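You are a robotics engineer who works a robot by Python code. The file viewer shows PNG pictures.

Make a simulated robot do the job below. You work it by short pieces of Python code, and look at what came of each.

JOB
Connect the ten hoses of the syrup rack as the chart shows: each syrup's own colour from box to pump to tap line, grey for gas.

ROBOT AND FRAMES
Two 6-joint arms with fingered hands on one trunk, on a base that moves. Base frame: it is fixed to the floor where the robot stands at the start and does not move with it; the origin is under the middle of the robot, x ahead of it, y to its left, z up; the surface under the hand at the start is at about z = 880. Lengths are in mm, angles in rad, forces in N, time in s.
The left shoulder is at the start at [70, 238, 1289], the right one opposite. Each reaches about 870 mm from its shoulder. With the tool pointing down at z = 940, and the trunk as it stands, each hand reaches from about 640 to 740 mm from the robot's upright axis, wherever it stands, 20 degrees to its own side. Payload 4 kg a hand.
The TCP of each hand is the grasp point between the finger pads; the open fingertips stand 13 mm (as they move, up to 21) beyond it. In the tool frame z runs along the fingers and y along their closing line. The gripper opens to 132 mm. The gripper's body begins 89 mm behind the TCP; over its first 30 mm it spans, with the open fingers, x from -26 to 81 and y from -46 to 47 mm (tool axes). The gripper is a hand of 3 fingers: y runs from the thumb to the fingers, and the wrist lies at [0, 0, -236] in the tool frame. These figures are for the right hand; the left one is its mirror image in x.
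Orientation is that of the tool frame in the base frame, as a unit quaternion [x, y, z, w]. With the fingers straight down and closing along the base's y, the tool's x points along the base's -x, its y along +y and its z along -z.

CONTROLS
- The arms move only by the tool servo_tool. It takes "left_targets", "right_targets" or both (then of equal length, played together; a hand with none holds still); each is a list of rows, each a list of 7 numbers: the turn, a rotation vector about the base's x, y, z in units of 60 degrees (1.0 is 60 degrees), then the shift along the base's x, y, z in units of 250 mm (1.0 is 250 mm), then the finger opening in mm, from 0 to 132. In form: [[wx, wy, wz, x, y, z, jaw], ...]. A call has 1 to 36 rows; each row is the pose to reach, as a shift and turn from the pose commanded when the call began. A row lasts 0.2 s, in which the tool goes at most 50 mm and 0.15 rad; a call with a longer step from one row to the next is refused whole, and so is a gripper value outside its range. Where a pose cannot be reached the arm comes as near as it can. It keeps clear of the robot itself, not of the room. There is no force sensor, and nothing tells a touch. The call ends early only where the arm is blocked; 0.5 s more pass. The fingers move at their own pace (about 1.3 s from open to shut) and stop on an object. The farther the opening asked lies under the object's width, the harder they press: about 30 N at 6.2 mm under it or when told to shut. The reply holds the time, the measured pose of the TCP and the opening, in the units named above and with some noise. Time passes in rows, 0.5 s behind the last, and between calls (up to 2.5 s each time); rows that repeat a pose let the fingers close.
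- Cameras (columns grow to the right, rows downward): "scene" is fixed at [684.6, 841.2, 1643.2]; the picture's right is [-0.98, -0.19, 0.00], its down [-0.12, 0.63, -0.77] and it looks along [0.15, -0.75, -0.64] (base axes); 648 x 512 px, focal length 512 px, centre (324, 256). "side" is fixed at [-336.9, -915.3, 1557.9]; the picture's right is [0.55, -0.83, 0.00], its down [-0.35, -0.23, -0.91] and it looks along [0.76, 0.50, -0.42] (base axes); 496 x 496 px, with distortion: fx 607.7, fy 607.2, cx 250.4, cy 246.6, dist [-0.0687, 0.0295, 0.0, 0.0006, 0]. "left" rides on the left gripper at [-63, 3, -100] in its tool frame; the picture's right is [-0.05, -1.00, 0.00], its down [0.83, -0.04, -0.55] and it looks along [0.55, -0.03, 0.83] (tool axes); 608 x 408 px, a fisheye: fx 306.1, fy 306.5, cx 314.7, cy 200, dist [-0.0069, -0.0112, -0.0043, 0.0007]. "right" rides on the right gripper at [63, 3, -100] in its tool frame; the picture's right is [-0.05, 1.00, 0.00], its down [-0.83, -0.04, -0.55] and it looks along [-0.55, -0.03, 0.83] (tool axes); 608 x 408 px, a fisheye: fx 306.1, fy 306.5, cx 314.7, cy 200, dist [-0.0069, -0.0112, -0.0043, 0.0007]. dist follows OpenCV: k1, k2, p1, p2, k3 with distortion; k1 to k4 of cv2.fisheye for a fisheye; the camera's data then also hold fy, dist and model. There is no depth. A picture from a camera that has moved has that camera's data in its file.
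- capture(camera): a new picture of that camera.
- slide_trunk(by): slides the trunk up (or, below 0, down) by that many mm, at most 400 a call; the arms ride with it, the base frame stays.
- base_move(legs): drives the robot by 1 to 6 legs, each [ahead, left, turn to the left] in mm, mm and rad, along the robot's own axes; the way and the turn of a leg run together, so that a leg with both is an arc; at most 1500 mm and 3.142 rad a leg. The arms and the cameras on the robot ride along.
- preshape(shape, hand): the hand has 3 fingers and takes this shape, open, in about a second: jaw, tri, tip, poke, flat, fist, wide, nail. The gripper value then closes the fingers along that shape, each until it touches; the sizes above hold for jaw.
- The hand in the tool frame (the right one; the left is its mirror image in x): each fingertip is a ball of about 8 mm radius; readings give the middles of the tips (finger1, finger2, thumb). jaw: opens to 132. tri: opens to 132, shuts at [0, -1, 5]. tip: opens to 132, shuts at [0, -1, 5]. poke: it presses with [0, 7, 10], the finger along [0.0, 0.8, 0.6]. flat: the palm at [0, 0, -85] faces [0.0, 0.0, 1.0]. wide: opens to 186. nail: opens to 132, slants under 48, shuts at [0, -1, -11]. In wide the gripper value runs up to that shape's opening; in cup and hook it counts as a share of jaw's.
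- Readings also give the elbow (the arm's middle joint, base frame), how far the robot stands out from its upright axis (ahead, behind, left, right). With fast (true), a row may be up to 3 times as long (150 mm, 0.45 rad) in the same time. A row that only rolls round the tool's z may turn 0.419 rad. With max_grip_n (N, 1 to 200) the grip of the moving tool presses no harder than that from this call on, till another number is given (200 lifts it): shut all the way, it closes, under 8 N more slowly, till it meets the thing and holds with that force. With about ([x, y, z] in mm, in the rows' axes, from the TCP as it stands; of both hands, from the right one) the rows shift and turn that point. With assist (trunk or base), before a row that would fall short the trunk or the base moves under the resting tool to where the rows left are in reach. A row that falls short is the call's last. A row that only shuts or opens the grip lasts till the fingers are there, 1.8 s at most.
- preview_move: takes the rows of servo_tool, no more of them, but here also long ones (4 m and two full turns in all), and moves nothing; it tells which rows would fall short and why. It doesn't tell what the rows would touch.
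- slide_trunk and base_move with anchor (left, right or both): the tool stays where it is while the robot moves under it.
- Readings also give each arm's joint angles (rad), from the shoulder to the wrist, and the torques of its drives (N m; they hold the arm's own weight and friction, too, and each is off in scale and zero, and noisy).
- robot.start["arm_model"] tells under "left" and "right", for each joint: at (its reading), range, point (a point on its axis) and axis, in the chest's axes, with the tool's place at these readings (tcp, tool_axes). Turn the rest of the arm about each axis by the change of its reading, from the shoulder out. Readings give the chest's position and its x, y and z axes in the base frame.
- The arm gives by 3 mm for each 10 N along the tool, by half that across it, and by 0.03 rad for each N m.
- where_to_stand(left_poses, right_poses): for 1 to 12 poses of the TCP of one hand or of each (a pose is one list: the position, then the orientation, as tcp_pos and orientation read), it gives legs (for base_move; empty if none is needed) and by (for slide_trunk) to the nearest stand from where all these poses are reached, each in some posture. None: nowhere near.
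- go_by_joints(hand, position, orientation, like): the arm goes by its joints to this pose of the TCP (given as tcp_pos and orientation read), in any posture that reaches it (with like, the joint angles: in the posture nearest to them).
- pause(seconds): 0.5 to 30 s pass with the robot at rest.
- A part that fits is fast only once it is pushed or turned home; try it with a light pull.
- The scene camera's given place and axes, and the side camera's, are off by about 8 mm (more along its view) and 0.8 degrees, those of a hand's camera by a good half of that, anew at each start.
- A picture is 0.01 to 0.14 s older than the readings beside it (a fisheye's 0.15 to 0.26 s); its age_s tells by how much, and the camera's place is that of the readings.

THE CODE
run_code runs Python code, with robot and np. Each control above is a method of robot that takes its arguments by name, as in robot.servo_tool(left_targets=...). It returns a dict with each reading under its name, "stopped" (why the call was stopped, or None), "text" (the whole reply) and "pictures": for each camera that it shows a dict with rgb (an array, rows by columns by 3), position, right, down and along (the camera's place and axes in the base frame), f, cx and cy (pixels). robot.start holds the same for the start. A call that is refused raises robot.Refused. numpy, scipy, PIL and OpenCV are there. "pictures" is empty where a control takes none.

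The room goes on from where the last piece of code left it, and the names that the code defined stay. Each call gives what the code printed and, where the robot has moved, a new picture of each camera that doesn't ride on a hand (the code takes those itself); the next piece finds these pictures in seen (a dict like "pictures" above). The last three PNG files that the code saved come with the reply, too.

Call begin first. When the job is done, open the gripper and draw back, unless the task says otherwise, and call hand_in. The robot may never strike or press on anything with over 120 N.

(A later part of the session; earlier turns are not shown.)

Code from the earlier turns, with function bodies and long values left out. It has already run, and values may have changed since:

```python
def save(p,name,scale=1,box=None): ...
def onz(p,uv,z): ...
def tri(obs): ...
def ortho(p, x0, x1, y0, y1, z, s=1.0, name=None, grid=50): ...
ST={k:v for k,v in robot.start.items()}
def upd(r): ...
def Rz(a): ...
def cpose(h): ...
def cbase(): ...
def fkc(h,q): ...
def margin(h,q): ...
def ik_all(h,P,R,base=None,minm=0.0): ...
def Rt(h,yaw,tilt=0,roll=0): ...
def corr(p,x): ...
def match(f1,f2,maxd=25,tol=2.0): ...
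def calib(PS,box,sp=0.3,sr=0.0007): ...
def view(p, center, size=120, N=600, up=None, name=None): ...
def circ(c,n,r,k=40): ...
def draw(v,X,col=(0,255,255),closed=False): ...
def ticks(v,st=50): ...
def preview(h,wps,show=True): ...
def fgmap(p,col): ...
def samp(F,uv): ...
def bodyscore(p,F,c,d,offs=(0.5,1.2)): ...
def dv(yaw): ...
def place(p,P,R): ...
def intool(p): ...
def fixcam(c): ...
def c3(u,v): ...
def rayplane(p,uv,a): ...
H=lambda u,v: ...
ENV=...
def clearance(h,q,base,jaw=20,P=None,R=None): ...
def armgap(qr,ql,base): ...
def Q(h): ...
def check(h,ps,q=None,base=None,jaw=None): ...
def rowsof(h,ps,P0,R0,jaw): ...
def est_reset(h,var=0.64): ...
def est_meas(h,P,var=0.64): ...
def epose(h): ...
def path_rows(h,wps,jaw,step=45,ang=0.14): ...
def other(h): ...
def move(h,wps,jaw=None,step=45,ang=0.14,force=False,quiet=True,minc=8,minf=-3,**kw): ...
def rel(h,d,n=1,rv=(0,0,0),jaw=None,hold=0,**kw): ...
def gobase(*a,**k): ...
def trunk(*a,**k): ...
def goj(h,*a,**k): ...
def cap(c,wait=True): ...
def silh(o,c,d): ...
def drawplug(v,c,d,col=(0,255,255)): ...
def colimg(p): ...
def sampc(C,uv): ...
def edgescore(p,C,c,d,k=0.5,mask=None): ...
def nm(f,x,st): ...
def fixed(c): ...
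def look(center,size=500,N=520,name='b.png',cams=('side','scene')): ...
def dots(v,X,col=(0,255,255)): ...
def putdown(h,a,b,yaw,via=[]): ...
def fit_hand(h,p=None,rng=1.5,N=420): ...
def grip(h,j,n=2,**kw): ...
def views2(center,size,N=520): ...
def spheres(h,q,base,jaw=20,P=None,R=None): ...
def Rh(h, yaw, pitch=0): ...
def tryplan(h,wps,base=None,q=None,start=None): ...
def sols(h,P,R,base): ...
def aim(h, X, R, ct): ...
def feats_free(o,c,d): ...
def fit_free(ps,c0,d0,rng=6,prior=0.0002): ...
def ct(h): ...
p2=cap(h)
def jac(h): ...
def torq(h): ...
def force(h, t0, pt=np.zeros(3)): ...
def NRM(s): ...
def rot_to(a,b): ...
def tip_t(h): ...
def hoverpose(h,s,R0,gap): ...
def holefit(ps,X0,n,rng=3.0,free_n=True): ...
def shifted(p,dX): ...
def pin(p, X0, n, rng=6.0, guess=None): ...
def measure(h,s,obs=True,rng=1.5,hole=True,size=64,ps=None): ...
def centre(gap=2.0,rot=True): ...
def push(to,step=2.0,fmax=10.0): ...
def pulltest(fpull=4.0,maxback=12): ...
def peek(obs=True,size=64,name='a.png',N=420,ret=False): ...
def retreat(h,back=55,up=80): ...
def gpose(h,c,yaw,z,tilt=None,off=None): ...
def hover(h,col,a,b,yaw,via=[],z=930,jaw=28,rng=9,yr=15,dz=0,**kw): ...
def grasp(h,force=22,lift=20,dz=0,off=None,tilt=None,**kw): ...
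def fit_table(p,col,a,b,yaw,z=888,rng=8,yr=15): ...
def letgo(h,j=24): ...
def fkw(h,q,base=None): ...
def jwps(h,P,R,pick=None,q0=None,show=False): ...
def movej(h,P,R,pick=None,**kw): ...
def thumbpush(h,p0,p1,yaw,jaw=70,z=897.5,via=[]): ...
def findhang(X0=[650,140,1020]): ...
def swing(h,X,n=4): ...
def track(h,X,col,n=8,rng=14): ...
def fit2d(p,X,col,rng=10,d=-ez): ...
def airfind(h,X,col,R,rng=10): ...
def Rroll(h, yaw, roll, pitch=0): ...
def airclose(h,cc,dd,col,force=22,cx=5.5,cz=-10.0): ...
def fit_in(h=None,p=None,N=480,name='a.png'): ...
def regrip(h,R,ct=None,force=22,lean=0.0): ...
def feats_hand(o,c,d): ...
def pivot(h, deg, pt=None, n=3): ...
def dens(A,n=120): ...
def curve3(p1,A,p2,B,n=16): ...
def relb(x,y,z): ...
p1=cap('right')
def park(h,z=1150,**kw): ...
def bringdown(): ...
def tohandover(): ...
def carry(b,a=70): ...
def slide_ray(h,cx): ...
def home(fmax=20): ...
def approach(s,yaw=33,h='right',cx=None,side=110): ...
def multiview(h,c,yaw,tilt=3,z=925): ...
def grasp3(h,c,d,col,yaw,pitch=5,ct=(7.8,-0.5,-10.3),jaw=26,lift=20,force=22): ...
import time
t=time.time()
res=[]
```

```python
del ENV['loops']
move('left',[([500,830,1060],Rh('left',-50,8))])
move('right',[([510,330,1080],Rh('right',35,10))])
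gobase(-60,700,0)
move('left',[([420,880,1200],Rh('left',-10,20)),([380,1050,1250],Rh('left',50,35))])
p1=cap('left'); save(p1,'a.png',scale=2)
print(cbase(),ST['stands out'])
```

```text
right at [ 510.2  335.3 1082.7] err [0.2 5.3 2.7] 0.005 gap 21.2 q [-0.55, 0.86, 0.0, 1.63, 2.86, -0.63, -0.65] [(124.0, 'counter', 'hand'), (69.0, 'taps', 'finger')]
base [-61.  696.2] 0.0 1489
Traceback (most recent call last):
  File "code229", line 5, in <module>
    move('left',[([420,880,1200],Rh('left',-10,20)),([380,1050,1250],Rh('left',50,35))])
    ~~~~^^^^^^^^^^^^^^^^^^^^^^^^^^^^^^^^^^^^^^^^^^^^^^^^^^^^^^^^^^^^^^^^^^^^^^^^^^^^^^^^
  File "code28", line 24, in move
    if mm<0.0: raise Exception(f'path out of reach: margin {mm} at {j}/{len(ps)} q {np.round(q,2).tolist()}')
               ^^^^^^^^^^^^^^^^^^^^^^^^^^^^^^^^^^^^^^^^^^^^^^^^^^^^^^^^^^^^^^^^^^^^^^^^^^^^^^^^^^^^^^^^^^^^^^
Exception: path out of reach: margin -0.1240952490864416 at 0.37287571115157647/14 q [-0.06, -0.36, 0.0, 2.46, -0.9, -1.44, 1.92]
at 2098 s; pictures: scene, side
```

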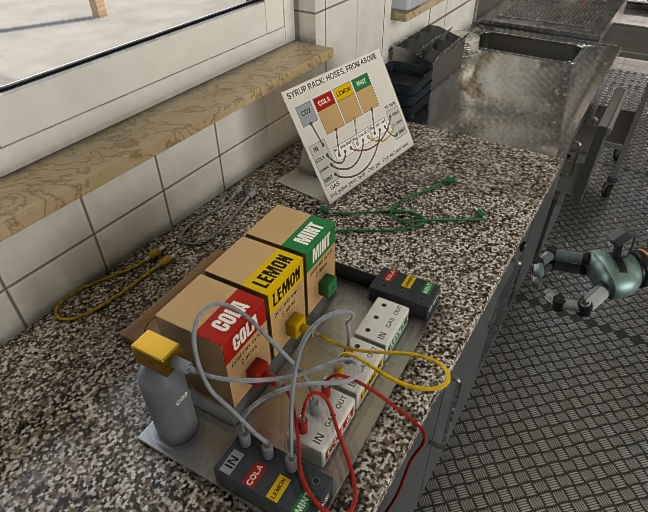

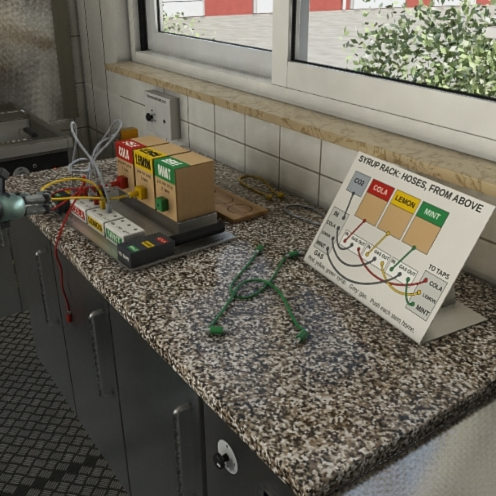

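```python
move('left',[([400,900,1250],Rh('left',-20,25))])
move('right',[([380,470,1260],Rh('right',20,20))])
gobase(-60,700,0.9)
p1=cap('left'); p2=cap('right'); save(p1,'a.png',scale=2); save(p2,'b.png',scale=2)
print(cbase(),ST['stands out'])
```

```text
Traceback (most recent call last):
  File "code230", line 1, in <module>
    move('left',[([400,900,1250],Rh('left',-20,25))])
    ~~~~^^^^^^^^^^^^^^^^^^^^^^^^^^^^^^^^^^^^^^^^^^^^^
  File "code28", line 24, in move
    if mm<0.0: raise Exception(f'path out of reach: margin {mm} at {j}/{len(ps)} q {np.round(q,2).tolist()}')
               ^^^^^^^^^^^^^^^^^^^^^^^^^^^^^^^^^^^^^^^^^^^^^^^^^^^^^^^^^^^^^^^^^^^^^^^^^^^^^^^^^^^^^^^^^^^^^^
Exception: path out of reach: margin -0.05177160350436383 at 0.5452292932156139/5 q [-0.37, 0.56, 0.0, 2.57, 0.39, -0.93, 1.77]
at 2098 s; pictures: none, as the robot has not moved
```

```python
move('left',[([480,880,1220],Rh('left',-20,25))])
move('right',[([490,490,1250],Rh('right',20,20))])
gobase(-60,700,0.9)
p1=cap('left'); p2=cap('right'); save(p1,'a.png',scale=2); save(p2,'b.png',scale=2)
print(cbase(),ST['stands out'])
```

```text
Traceback (most recent call last):
  File "code231", line 2, in <module>
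    move('right',[([490,490,1250],Rh('right',20,20))])
    ~~~~^^^^^^^^^^^^^^^^^^^^^^^^^^^^^^^^^^^^^^^^^^^^^^
  File "code28", line 26, in move
    if j>0.8: raise Exception(f'joint jump {j}')
              ^^^^^^^^^^^^^^^^^^^^^^^^^^^^^^^^^^
Exception: joint jump 1.145935778832961
at 2099 s; pictures: scene, side
```

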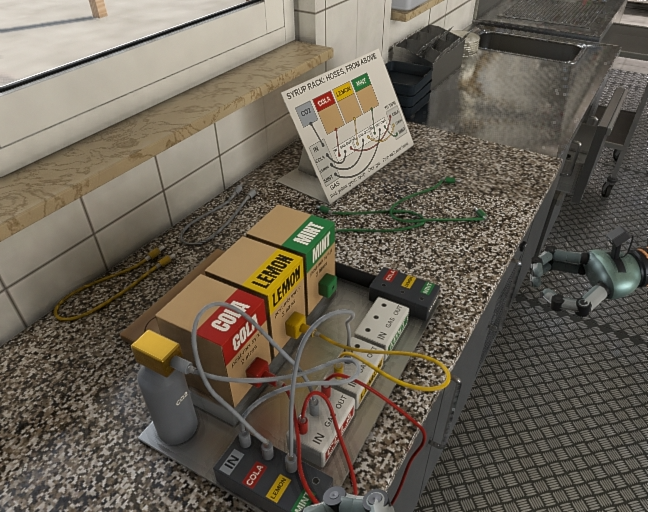

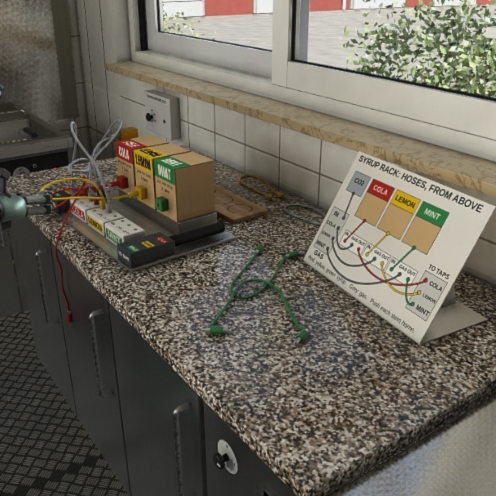

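```python
c=cbase()
movej('right',relb(500,-230,1230),Rh('right',10,5),pick=lambda q:q[5]<0)
gobase(-60,700,0.9)
p1=cap('left'); p2=cap('right'); save(p1,'a.png',scale=2); save(p2,'b.png',scale=2)
print(cbase(),ST['stands out'],Q('right'),Q('left'))
```

```text
base [-58.1 700.8] 0.908 1490
[ -58.1  700.8    0.9 1490.1] [556.0, 261.0, 338.0, 379.0] [-0.5  0.3  0.   2.3  0.2 -0.3  1.6] [-0.1  0.1  0.   2.3  0.4 -1.   1.3]
at 2109 s; pictures: scene, side, a.png, b.png
```

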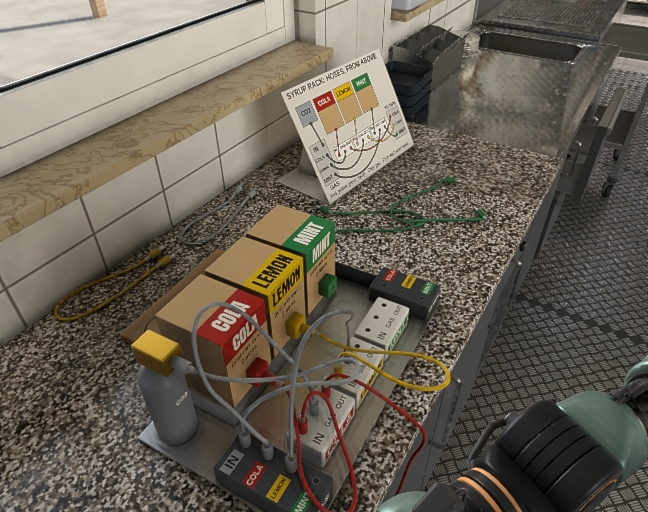

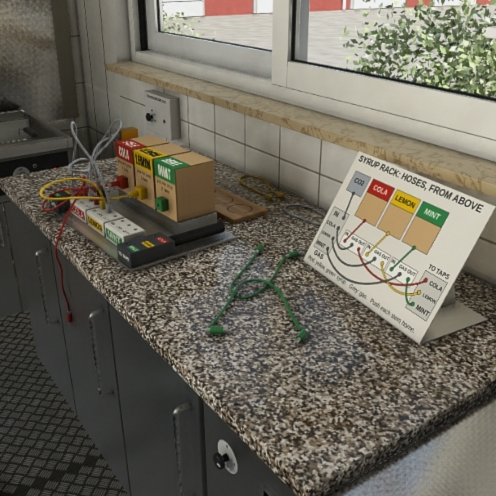

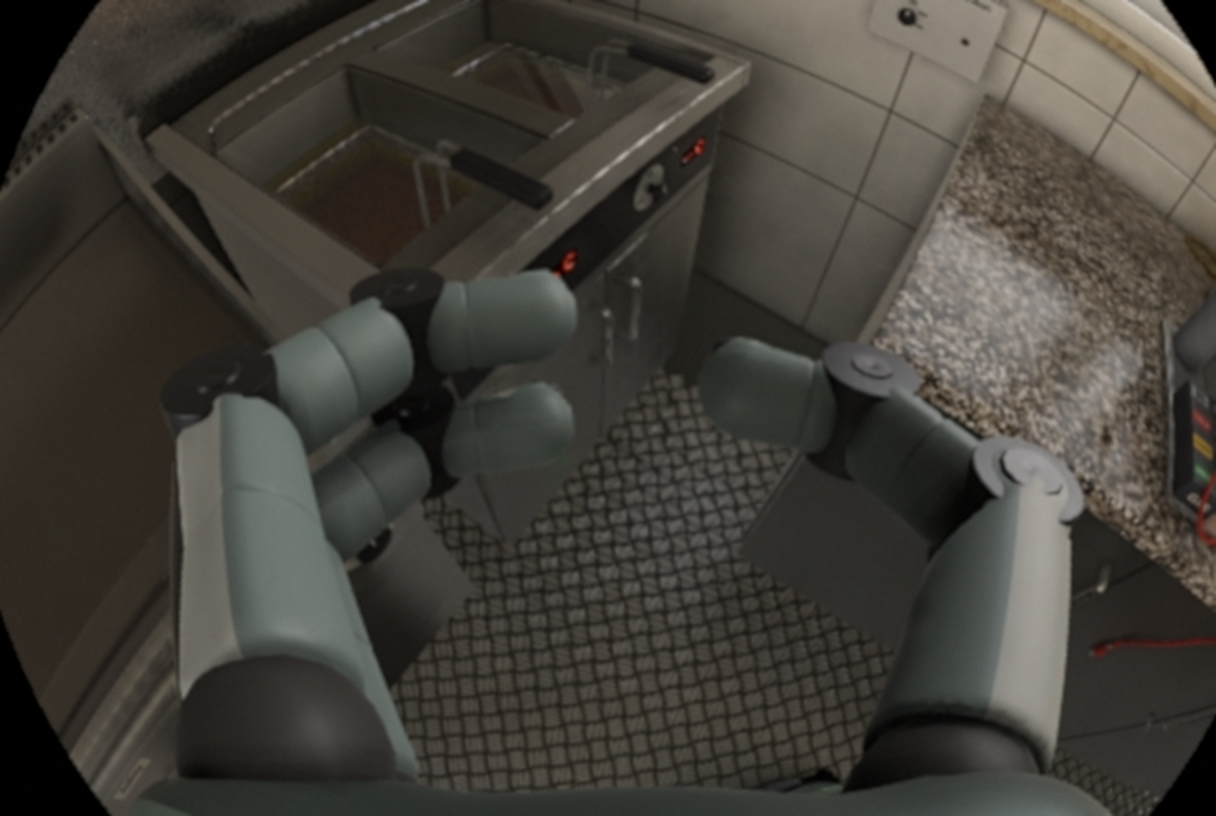

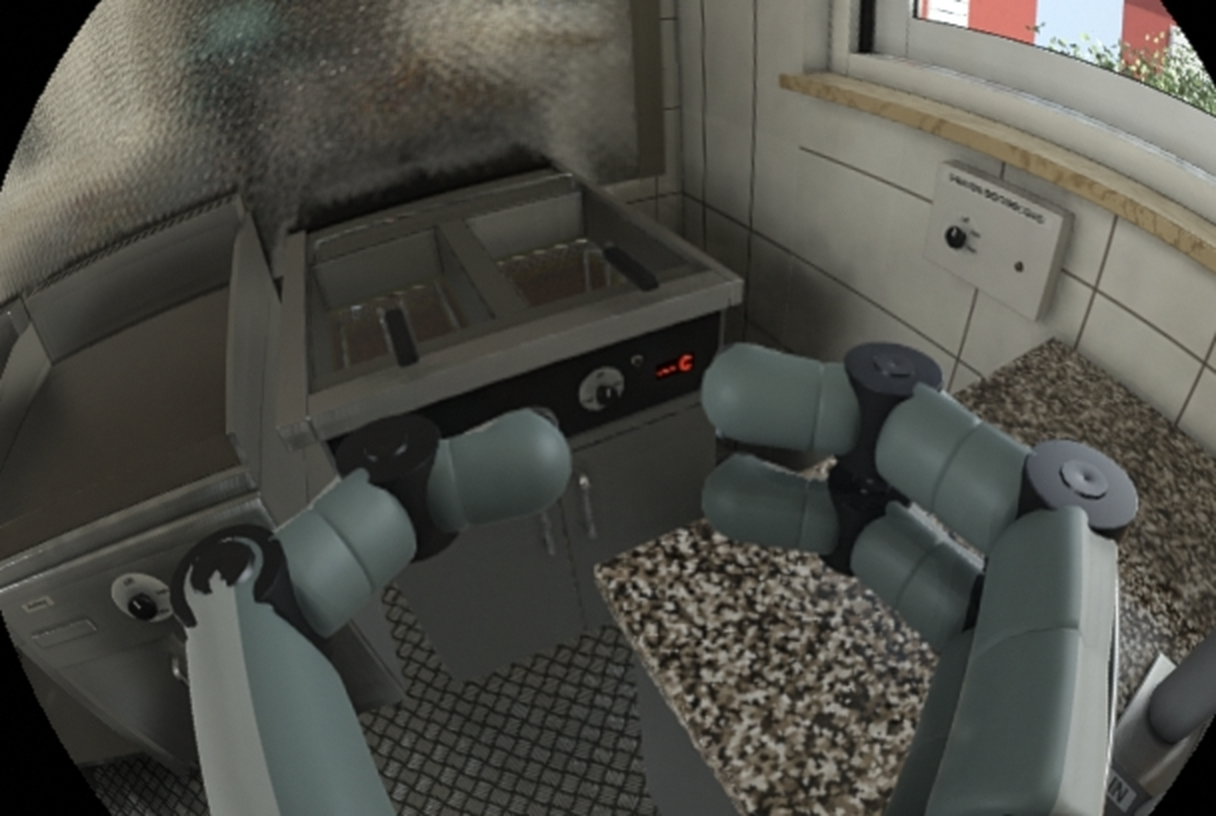

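```python
print('fryer corner',tri([(p1,(748/2,66/2)),(p2,(740/2,280/2))]))
print('knob',tri([(p1,(655/2,188/2)),(p2,(605/2,392/2))]))
print('floor',onz(p1,(510/2,545/2),0),onz(p1,(470/2,590/2),0),onz(p2,(467/2,680/2),0),onz(p2,(402/2,700/2),0))
print('counter corner',onz(p2,(597/2,568/2),880),onz(p2,(1055/2,340/2),880))
print('griddle',onz(p2,(255/2,480/2),880),onz(p2,(5/2,575/2),880))
print('box',rayplane(p2,(1045/2,318/2),1180),rayplane(p2,(1060/2,205/2),1180),rayplane(p2,(925/2,258/2),1180))
```

```text
fryer corner (array([ 895.9, 1506.9,  884.1]), [array([ 0. , -0.8]), array([-0.1,  0.9])])
knob (array([ 674.7, 1525.8,  758.1]), [array([0. , 0.3]), array([ 0.1, -0.3])])
floor [ 293.4 1590.7    0. ] [ 156.5 1599.1    0. ] [ 291.3 1617.1    0. ] [ 123.2 1629.8    0. ]
counter corner [ 495.9 1166.7  880. ] [1232.1 1145.7  880. ]
griddle [ 196.6 1447.8  880. ] [-259.4 1461.8  880. ]
box [1180.  1155.3  927.5] [1180.  1179.8 1088.4] [1180.  1384.6  913.7]
at 2109 s; pictures: none, as the robot has not moved
```

```python
ENV['oven']=([-700,1430,0],[1000,2200,1000])
gobase(-40,1000,0)
gobase(0,1060,-np.pi/2)
upd(robot.preshape(shape='tip',hand='left')); grip('left',0)
print(cbase(),ST['stands out'],ST['left_fingertips'],cpose('left')[0])
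RK=Rt('left',-25,33)
for bb,tz in ((950,1300),(960,1300),(940,1310)):
    sols('left',[1165,655,895],RK,[250,bb,-np.pi/2,tz])
```

```text
base [-40.3 995.7] -0.004 1489
base [  -2.  1062.5] -1.549 1488
[  -2.  1062.5   -1.5 1489.3] [560.0, 269.0, 336.0, 379.0] [[-12.5, 2.8, 4.8], [11.3, 2.7, 5.6], [0.1, -7.0, 3.1]] [ 197.4  529.9 1220.5]
left [-0.16, 1.26, 0.0, 0.67, 1.32, -0.67, -1.24] 0.63 [(25.9, 'board', 'cam'), (-4.8, 'counter', 'finger')]
left [-0.16, 1.26, 0.0, 0.67, -1.82, 0.67, 1.9] 0.63 [(25.9, 'board', 'cam'), (-4.8, 'counter', 'finger')]
left [-0.19, 1.25, 0.0, 0.65, 1.35, -0.65, -1.26] 0.62 [(25.9, 'board', 'cam'), (-4.8, 'counter', 'finger')]
left [-0.19, 1.25, 0.0, 0.65, -1.79, 0.65, 1.88] 0.62 [(25.9, 'board', 'cam'), (-4.8, 'counter', 'finger')]
at 2125 s; pictures: scene, side
```

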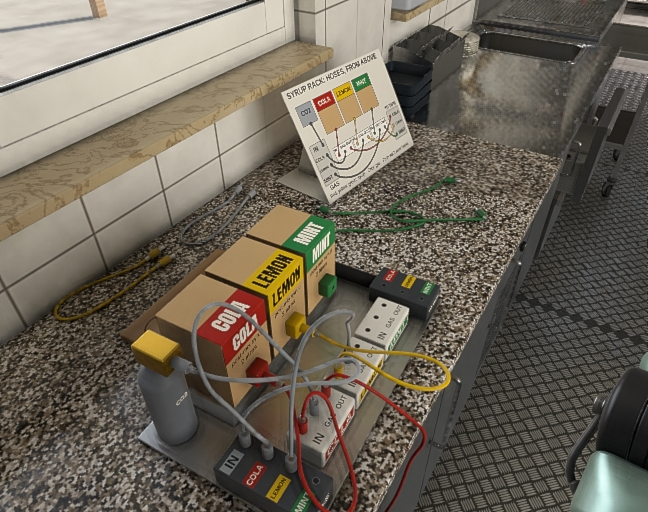

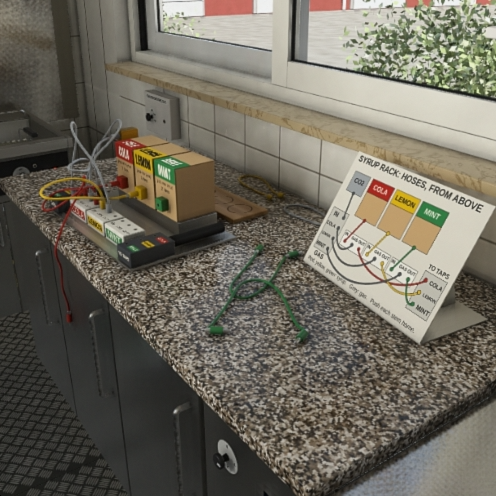

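```python
gobase(60,1110,-np.pi/2)
c=cbase(); print(c)
Rk=Rz(c[2]+np.pi/2)@RK
Pk=relb(295,912,c[3]-400)
print(Pk); sols('left',Pk,Rk,c)
W,q1=jwps('left',Pk,Rk,lambda q:q[5]<0)
tryplan('left',W); print([np.round(w[0]).tolist() for w in W])
```

```text
base [  66.3 1112.1] -1.564 1490
[  65.8 1111.9   -1.6 1488.1]
[ 979.8  823.1 1088.1]
left [-0.26, 1.3, 0.0, 0.72, 1.37, -0.65, -1.19] 0.69 [(91.9, 'co2', 'cam'), (91.9, 'co2', 'finger')]
left [-0.26, 1.3, 0.0, 0.72, -1.77, 0.65, 1.95] 0.69 [(91.9, 'co2', 'cam'), (91.9, 'co2', 'finger')]
left margin 0.28 jump 0.12 [-0.25, 1.3, 0.0, 0.72, 1.37, -0.65, -1.19] [(-16.1, 'co2', 'hand'), (-27.0, 'co2', 'finger')]
[[254.0, 574.0, 1193.0], [265.0, 574.0, 1165.0], [277.0, 575.0, 1137.0], [292.0, 578.0, 1110.0], [310.0, 582.0, 1084.0], [329.0, 587.0, 1060.0], [352.0, 593.0, 1037.0], [376.0, 601.0, 1016.0], [402.0, 609.0, 997.0], [430.0, 618.0, 980.0], [460.0, 628.0, 965.0], [491.0, 638.0, 953.0], [524.0, 649.0, 943.0], [558.0, 661.0, 936.0], [592.0, 673.0, 932.0], [628.0, 686.0, 931.0], [665.0, 699.0, 933.0], [701.0, 712.0, 938.0], [738.0, 725.0, 946.0], [775.0, 739.0, 957.0], [811.0, 753.0, 971.0], [847.0, 767.0, 988.0], [882.0, 781.0, 1009.0], [916.0, 795.0, 1032.0], [949.0, 809.0, 1059.0], [980.0, 823.0, 1088.0]]
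at 2127 s; pictures: scene, side
```

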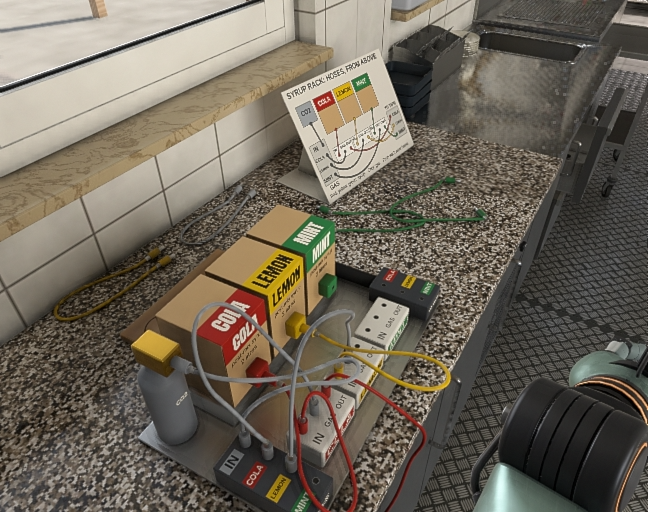

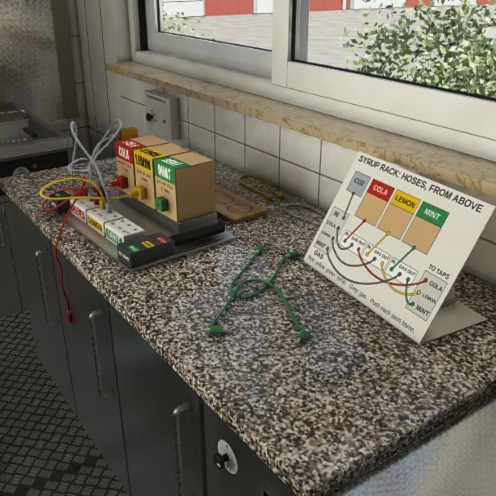

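```python
def qpose(h,q,base=None):
    base=cbase() if base is None else base
    Pc,Rc,_,_=fkc(h,np.array(q,float)); Rb=Rz(base[2]); return Rb@Pc+np.array([base[0],base[1],base[3]])+Rb@np.array([3.5,0,0]),Rb@Rc
def qpath(h,qs,st=0.08):
    q0=Q(h); W=[]
    for q1 in qs:
        q1=np.array(q1,float); n=int(np.ceil(np.abs(q1-q0).max()/st))
        W+=[qpose(h,q0+(q1-q0)*i/n) for i in range(1,n+1)]; q0=q1
    return W
print(np.round(Q('left'),2).tolist(), qpose('left',Q('left'))[0], cpose('left')[0])
qk=[x for x in ik_all('left',Pk,Rk) if x[5]<0][0]
W=qpath('left',[[0.5,1.15,0,1.9,1.0,-0.6,0.3],[0.5,1.25,0,0.8,1.2,-0.6,-0.6],qk])
tryplan('left',W); print([np.round(w[0]).tolist() for w in W[::3]])
```

```text
[-0.13, 0.14, 0.0, 2.3, 0.41, -1.05, 1.34] [ 253.   575.7 1222. ] [ 246.8  574.9 1221.7]
left margin 0.24 jump 0.08 [-0.26, 1.3, 0.0, 0.72, 1.37, -0.65, -1.19] [(63.9, 'co2', 'cam'), (91.9, 'co2', 'finger')]
[[263.0, 561.0, 1235.0], [301.0, 520.0, 1282.0], [351.0, 485.0, 1346.0], [409.0, 463.0, 1430.0], [472.0, 462.0, 1533.0], [567.0, 450.0, 1547.0], [679.0, 445.0, 1503.0], [786.0, 467.0, 1454.0], [882.0, 513.0, 1401.0], [964.0, 580.0, 1347.0], [969.0, 633.0, 1248.0], [974.0, 705.0, 1166.0], [978.0, 792.0, 1104.0]]
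at 2127 s; pictures: none, as the robot has not moved
```

```python
ENV['loops']=([560,480,930],[740,730,1195])
tryplan('left',W)
move('left',W,minc=25,minf=25)
print(np.round(Q('left'),2).tolist(),cpose('left')[0],cbase())
gobase(170,1060,-np.pi/2)
trunk(1380)
p1=cap('left'); save(p1,'a.png',scale=2); print(cpose('left')[0],cbase(),ST['stands out'])
```

```text
left margin 0.24 jump 0.08 [-0.26, 1.3, 0.0, 0.72, 1.37, -0.65, -1.19] [(63.9, 'co2', 'cam'), (91.9, 'co2', 'finger')]
[-0.2, 1.29, 0.0, 0.67, 1.36, -0.67, -1.24] [ 982.4  823.8 1087.6] [  65.9 1111.9   -1.6 1488. ]
base [ 168.6 1060.6] -1.574 1489
trunk 1380
[1082.6  765.6  978.1] [ 168.3 1060.8   -1.6 1380. ] [502.0, 268.0, 940.0, 379.0]
at 2141 s; pictures: scene, side, a.png
```

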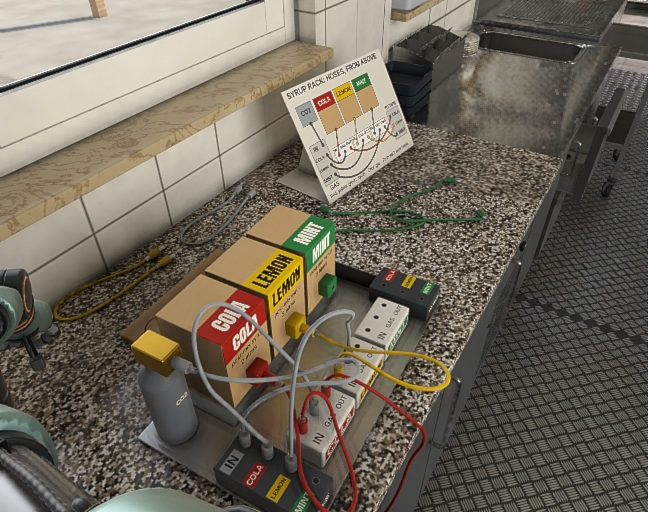

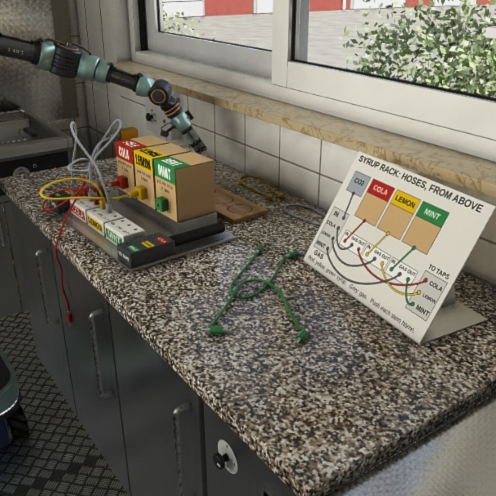

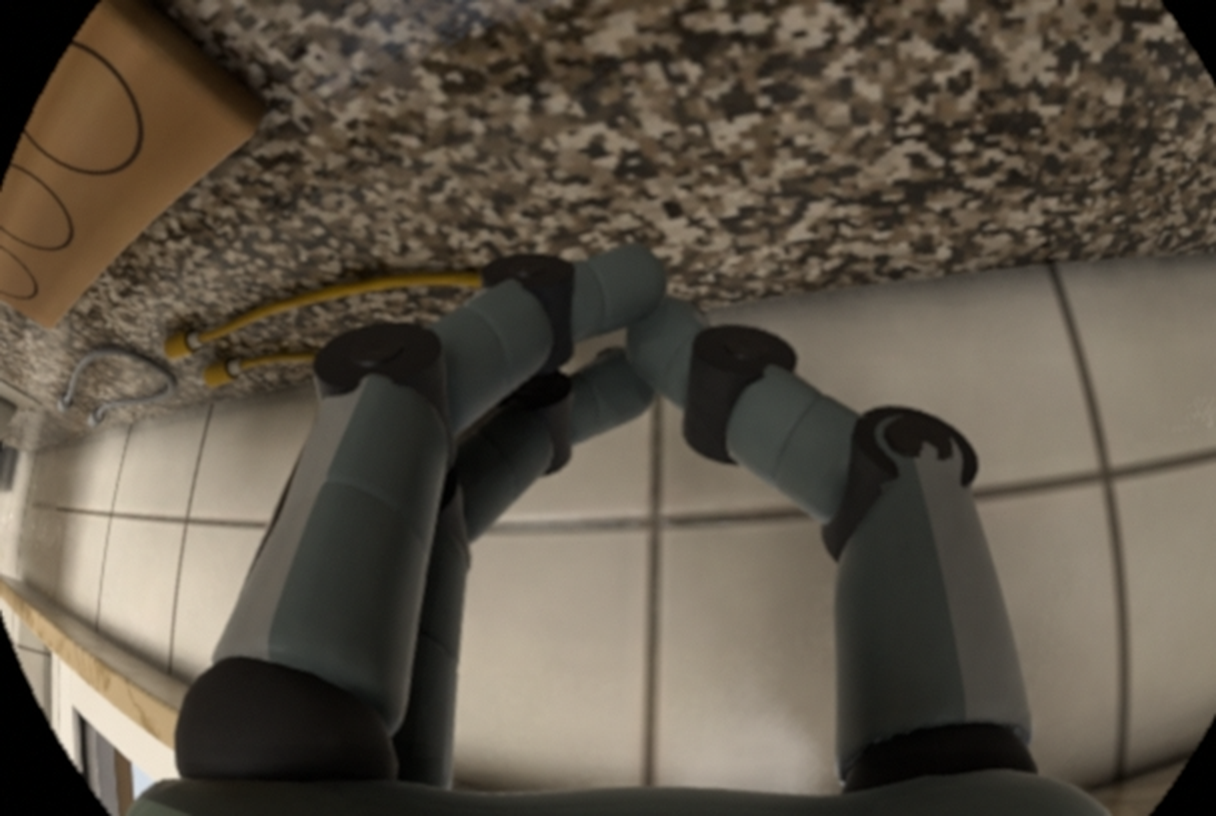

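```python
trunk(1330)
def tipw(h='left'):
    P,R=epose(h); T=np.array(ST[h+'_fingertips'])@R.T+P; return T[np.argsort(T[:,2])]
c=cbase(); t=tipw()[0]; print(t,c)
d=np.array([1160,652])-t[:2]; print(d)
gobase(c[0]+d[0]-12,c[1]+d[1],-np.pi/2)
p1=cap('left'); print(tipw(),cbase(),clearance('left',Q('left'),cbase(),0))
ortho(p1,1040,1230,400,760,884,s=2.5,name='a.png'); ortho(fixed('scene'),1040,1230,400,760,884,s=2.5,name='b.png'); save(p1,'c.png',scale=2)
```

```text
trunk 1331
[1073.9  766.4  916.5] [ 168.3 1060.8   -1.6 1331. ]
[  86.1 -114.4]
base [240.4 941.2] -1.568 1331
[[1150.5  653.9  917.1]
 [1163.4  658.9  925.4]
 [1169.2  645.6  929.4]] [ 240.4  941.3   -1.6 1331. ] [(38.9, 'sill', 'hand'), (30.6, 'counter', 'finger')]
at 2146 s; pictures: scene, side, a.png, b.png, c.png
```

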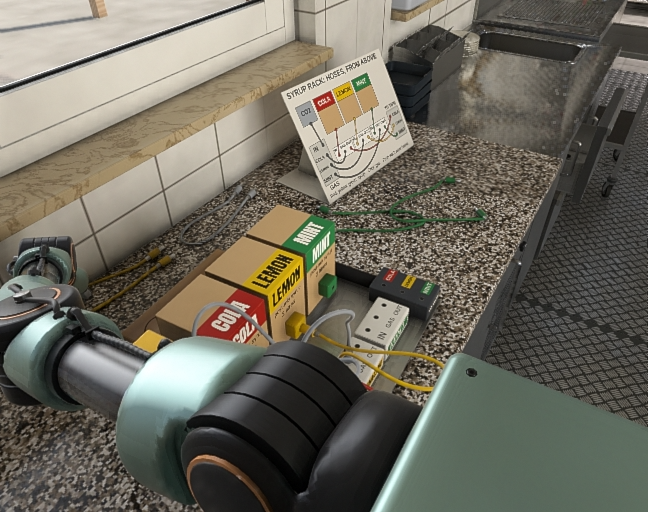

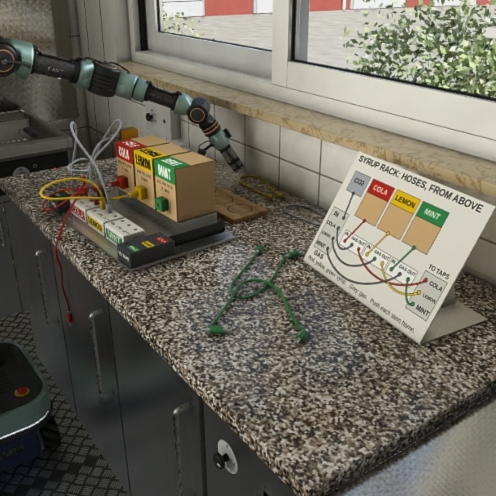

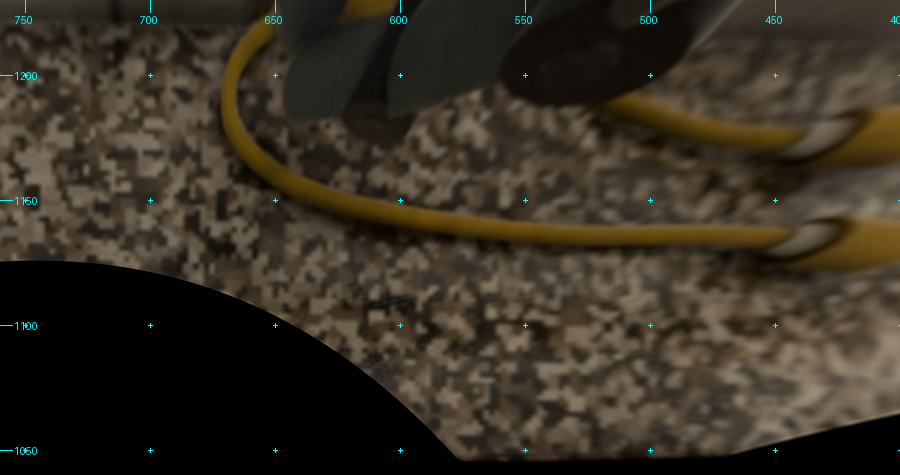

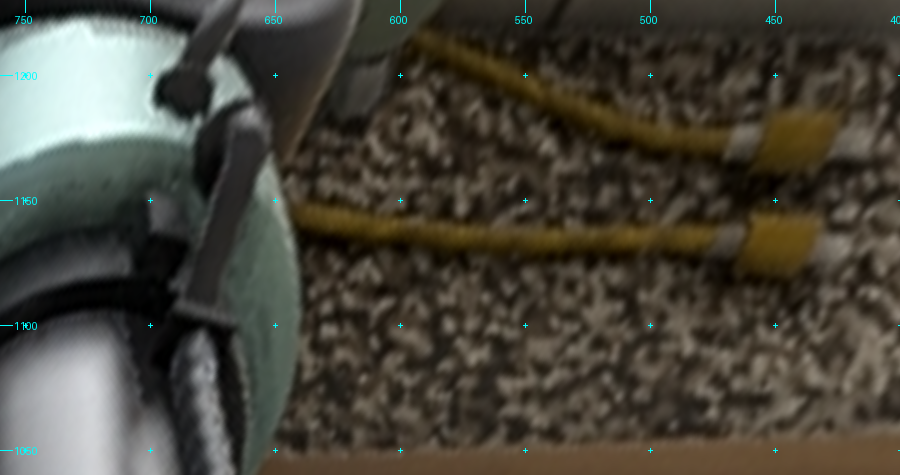

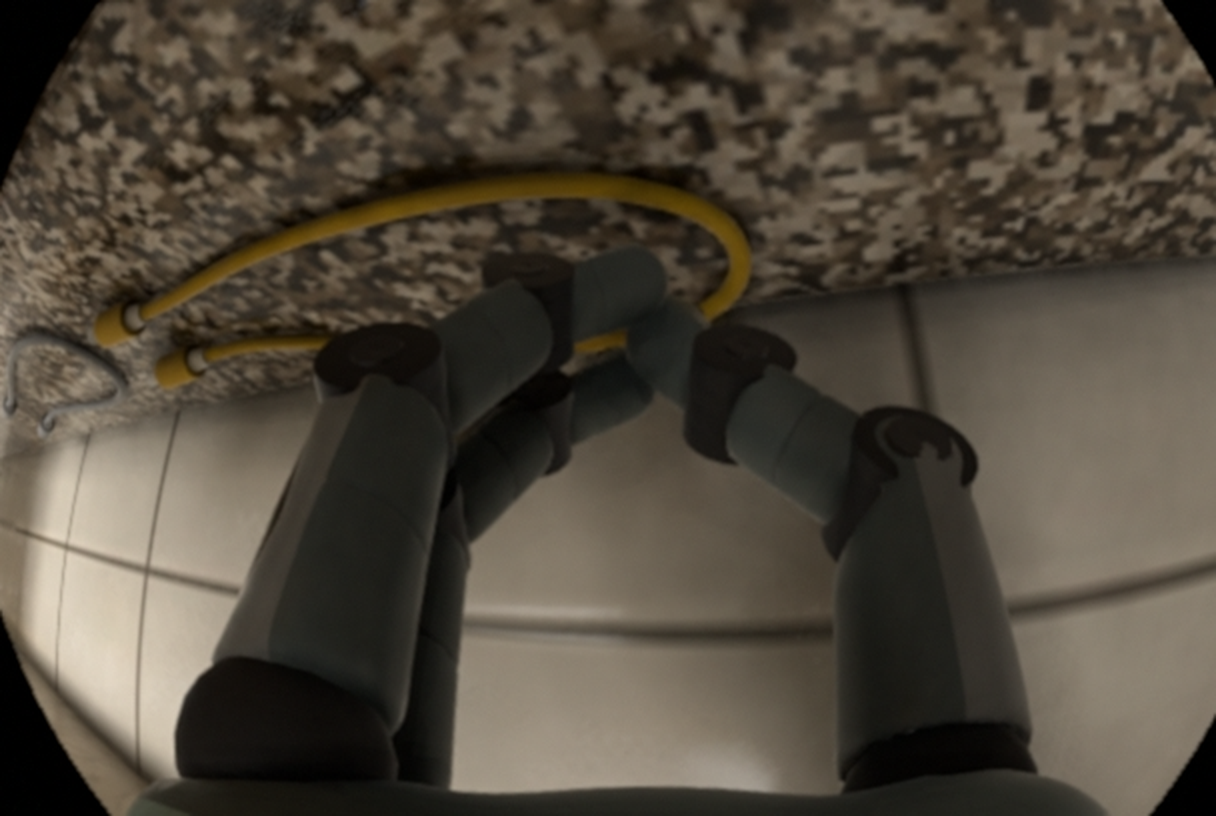

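```python
P,R=epose('left'); Wr=P-236*R[:,2]; R2=Rt('left',-24,36.5); 
move('left',[(Wr+236*R2[:,2],R2)])
c=cbase(); t=tipw()[0]; d=np.array([1170,622])-t[:2]; print(t,d)
gobase(min(250,c[0]+d[0]),c[1]+d[1],-np.pi/2)
cap('left'); t=tipw()[0]; print(t,cbase(),clearance('left',Q('left'),cbase(),0))
trunk(cbase()[3]-(t[2]-897))
p1=cap('left'); print(tipw(),cbase(),clearance('left',Q('left'),cbase(),0))
ortho(p1,1040,1230,400,760,884,s=2.5,name='a.png'); save(p1,'c.png',scale=2)
```

```text
[1163.   648.8  925.7] [  7.  -26.8]
base [248.1 915.2] -1.572 1331
[1170.3  619.3  925.1] [ 248.2  915.3   -1.6 1331.5] [(26.7, 'sill', 'hand'), (13.9, 'wall', 'finger')]
trunk 1303
[[1170.8  620.   897.1]
 [1183.1  625.2  906. ]
 [1188.7  612.   910.6]] [ 248.2  915.3   -1.6 1303.3] [(25.6, 'co2', 'fore'), (10.6, 'counter', 'finger')]
at 2151 s; pictures: scene, side, a.png, c.png
```

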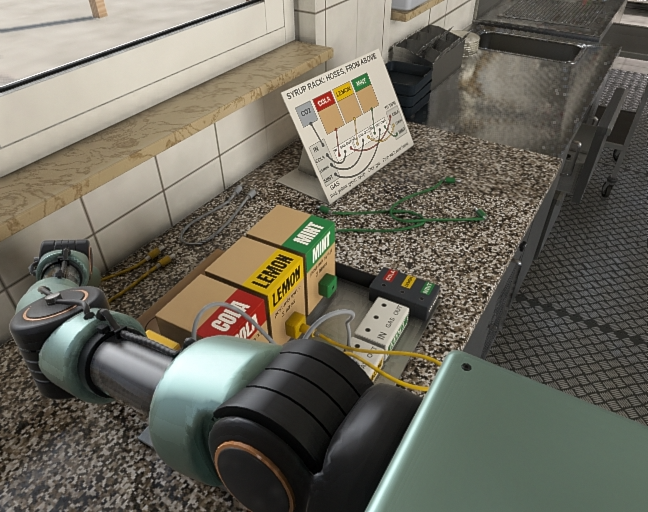

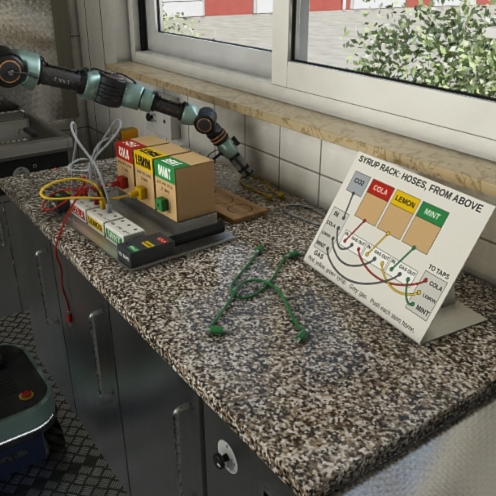

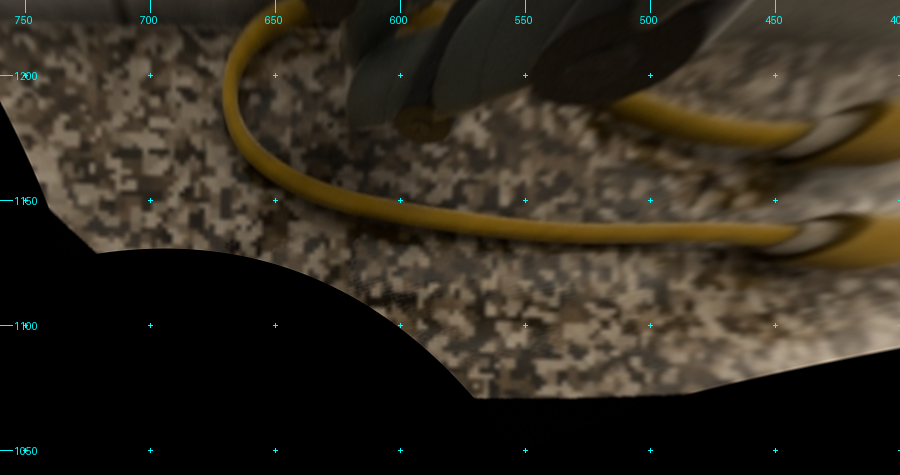

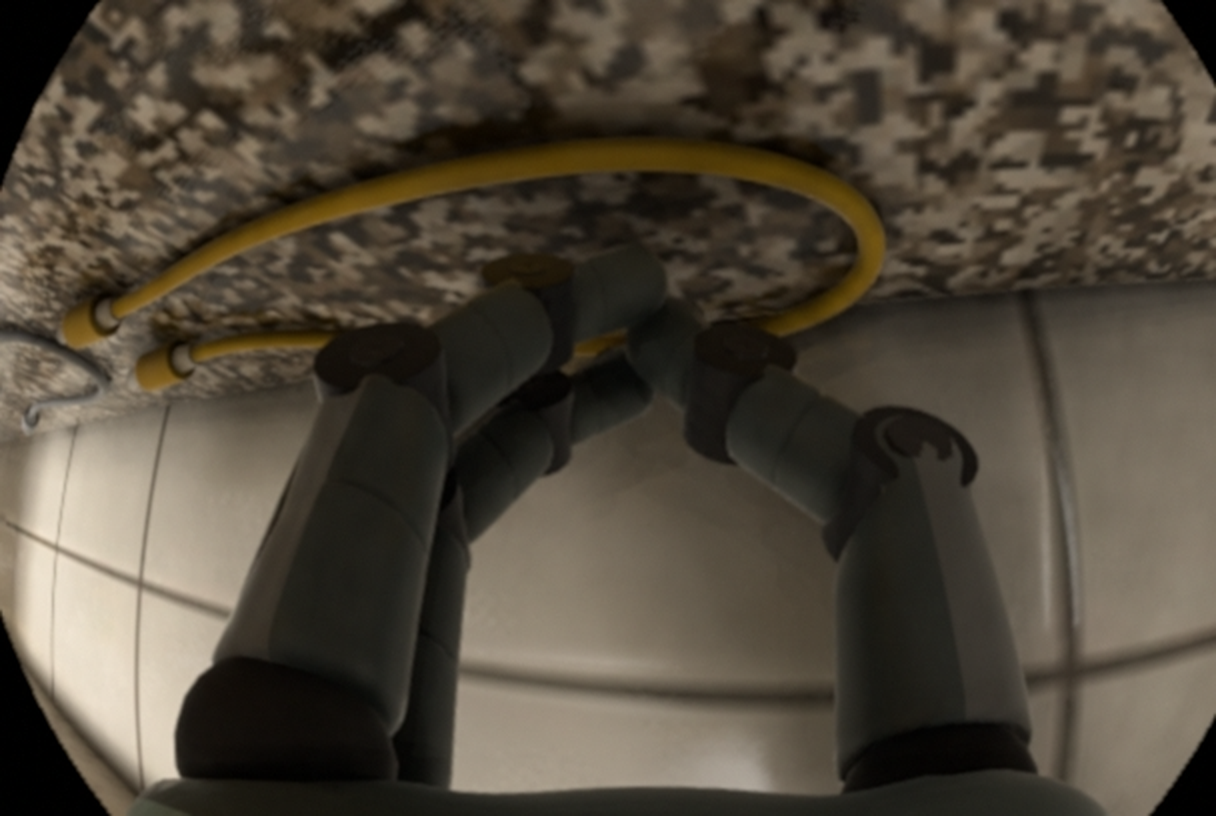

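```python
t0=torq('left'); t=tipw()[0]
trunk(cbase()[3]-(t[2]-889.5)); cap('left'); print(tipw()[0],force('left',t0))
c=cbase(); gobase(c[0]-3,c[1]+130,-np.pi/2,minf=-3)
p1=cap('left'); print(tipw()[0],cbase(),force('left',t0))
ortho(p1,1040,1230,480,840,884,s=2.5,name='a.png'); save(p1,'c.png',scale=2)
```

```text
Traceback (most recent call last):
  File "code240", line 2, in <module>
    trunk(cbase()[3]-(t[2]-889.5)); cap('left'); print(tipw()[0],force('left',t0))
    ~~~~~^^^^^^^^^^^^^^^^^^^^^^^^^
  File "code28", line 56, in trunk
    r=_trunk(*a,**k); upd(robot.pause(seconds=0.5)); est_reset('left'); est_reset('right'); return r
  File "code26", line 87, in trunk
    if cl[0][0]<12 or cl[1][0]<5: raise Exception(f'{h} clearance {cl}')
                                  ^^^^^^^^^^^^^^^^^^^^^^^^^^^^^^^^^^^^^^
Exception: left clearance [(19.8, 'co2', 'fore'), (3.0, 'counter', 'finger')]
at 2151 s; pictures: none, as the robot has not moved
```

```python
def tslide(dz):
    upd(robot.slide_trunk(by=float(dz))); upd(robot.pause(seconds=0.5)); est_reset('left'); est_reset('right')
t0=torq('left'); t=tipw()[0]
tslide(-(t[2]-889.5)); cap('left'); print(tipw()[0],force('left',t0))
c=cbase(); gobase(c[0]-3,c[1]+130,-np.pi/2,minf=-3)
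p1=cap('left'); print(tipw()[0],cbase(),force('left',t0))
ortho(p1,1040,1230,480,840,884,s=2.5,name='a.png'); save(p1,'c.png',scale=2)
```

```text
[1170.8  620.9  890.4] [-0.5  0.1  0.4]
base [ 243.1 1046.5] -1.566 1297
[1168.6  752.9  888.9] [ 243.1 1046.5   -1.6 1296.6] [-0.2  0.   0.2]
at 2156 s; pictures: scene, side, a.png, c.png
```

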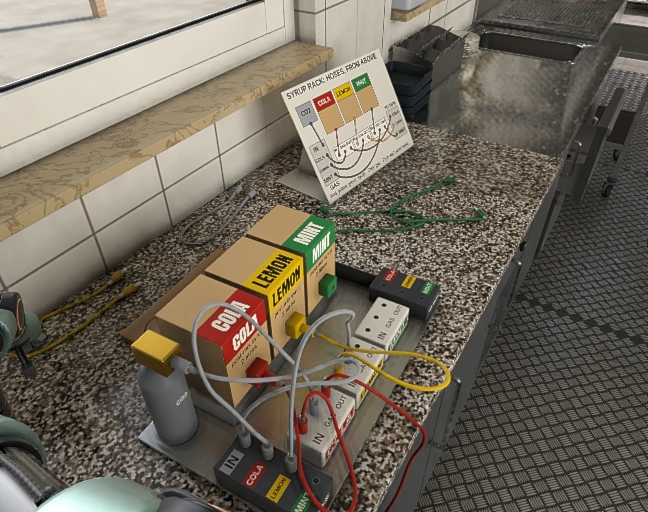

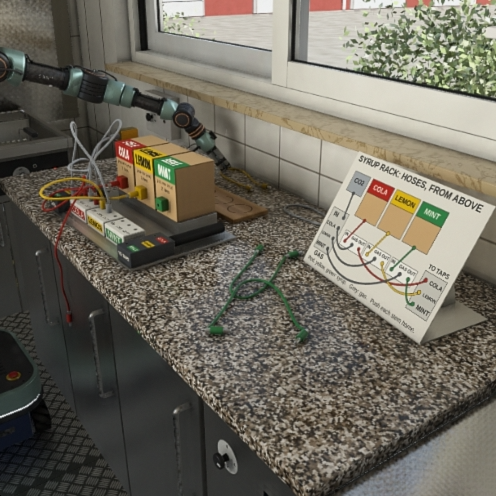

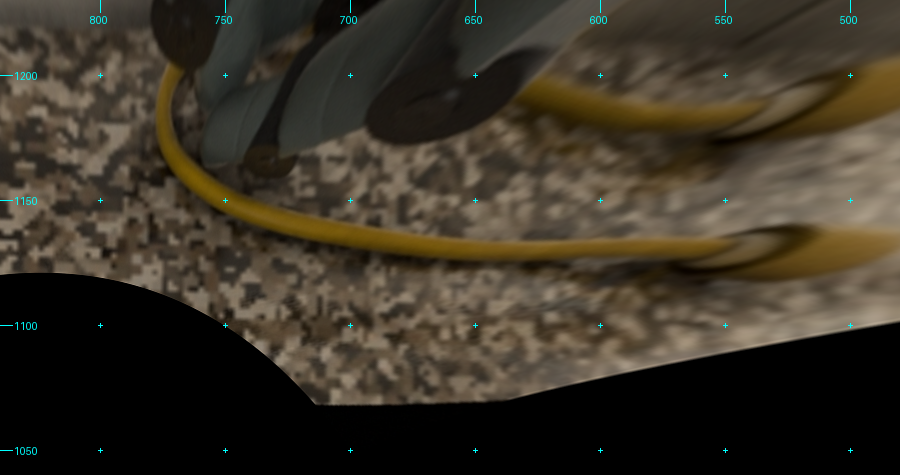

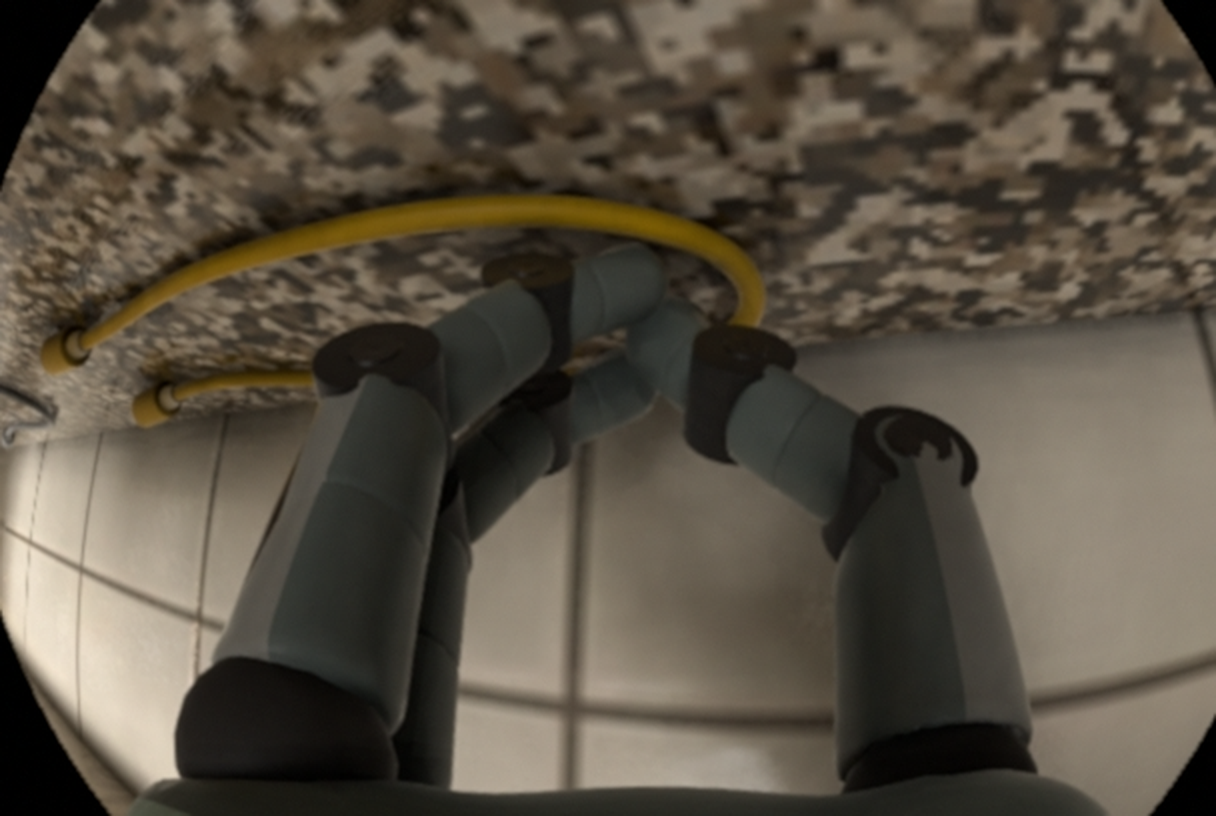

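```python
for a,b,t in ((195,1060,-1.47),(120,1074,-1.39),(20,1076,-1.335)):
    gobase(a,b,t,minf=-3); print(tipw()[0])
p1=cap('left'); print(tipw()[0],cbase(),force('left',t0))
ortho(p1,850,1230,600,1100,884,s=2,name='a.png'); ortho(fixed('scene'),850,1230,600,1100,884,s=2,name='b.png'); save(p1,'c.png',scale=2)
```

```text
base [ 194.4 1059.6] -1.475 1297
[1141.8  857.8  891.4]
base [ 118.  1075.5] -1.392 1296
[1081.2  951.3  892.5]
base [  19.3 1076.1] -1.331 1298
[ 988.8 1008.3  893.1]
[ 988.9 1008.4  892.8] [  19.4 1076.    -1.3 1296.7] [-0.9  0.   0.9]
at 2164 s; pictures: scene, side, a.png, b.png, c.png
```

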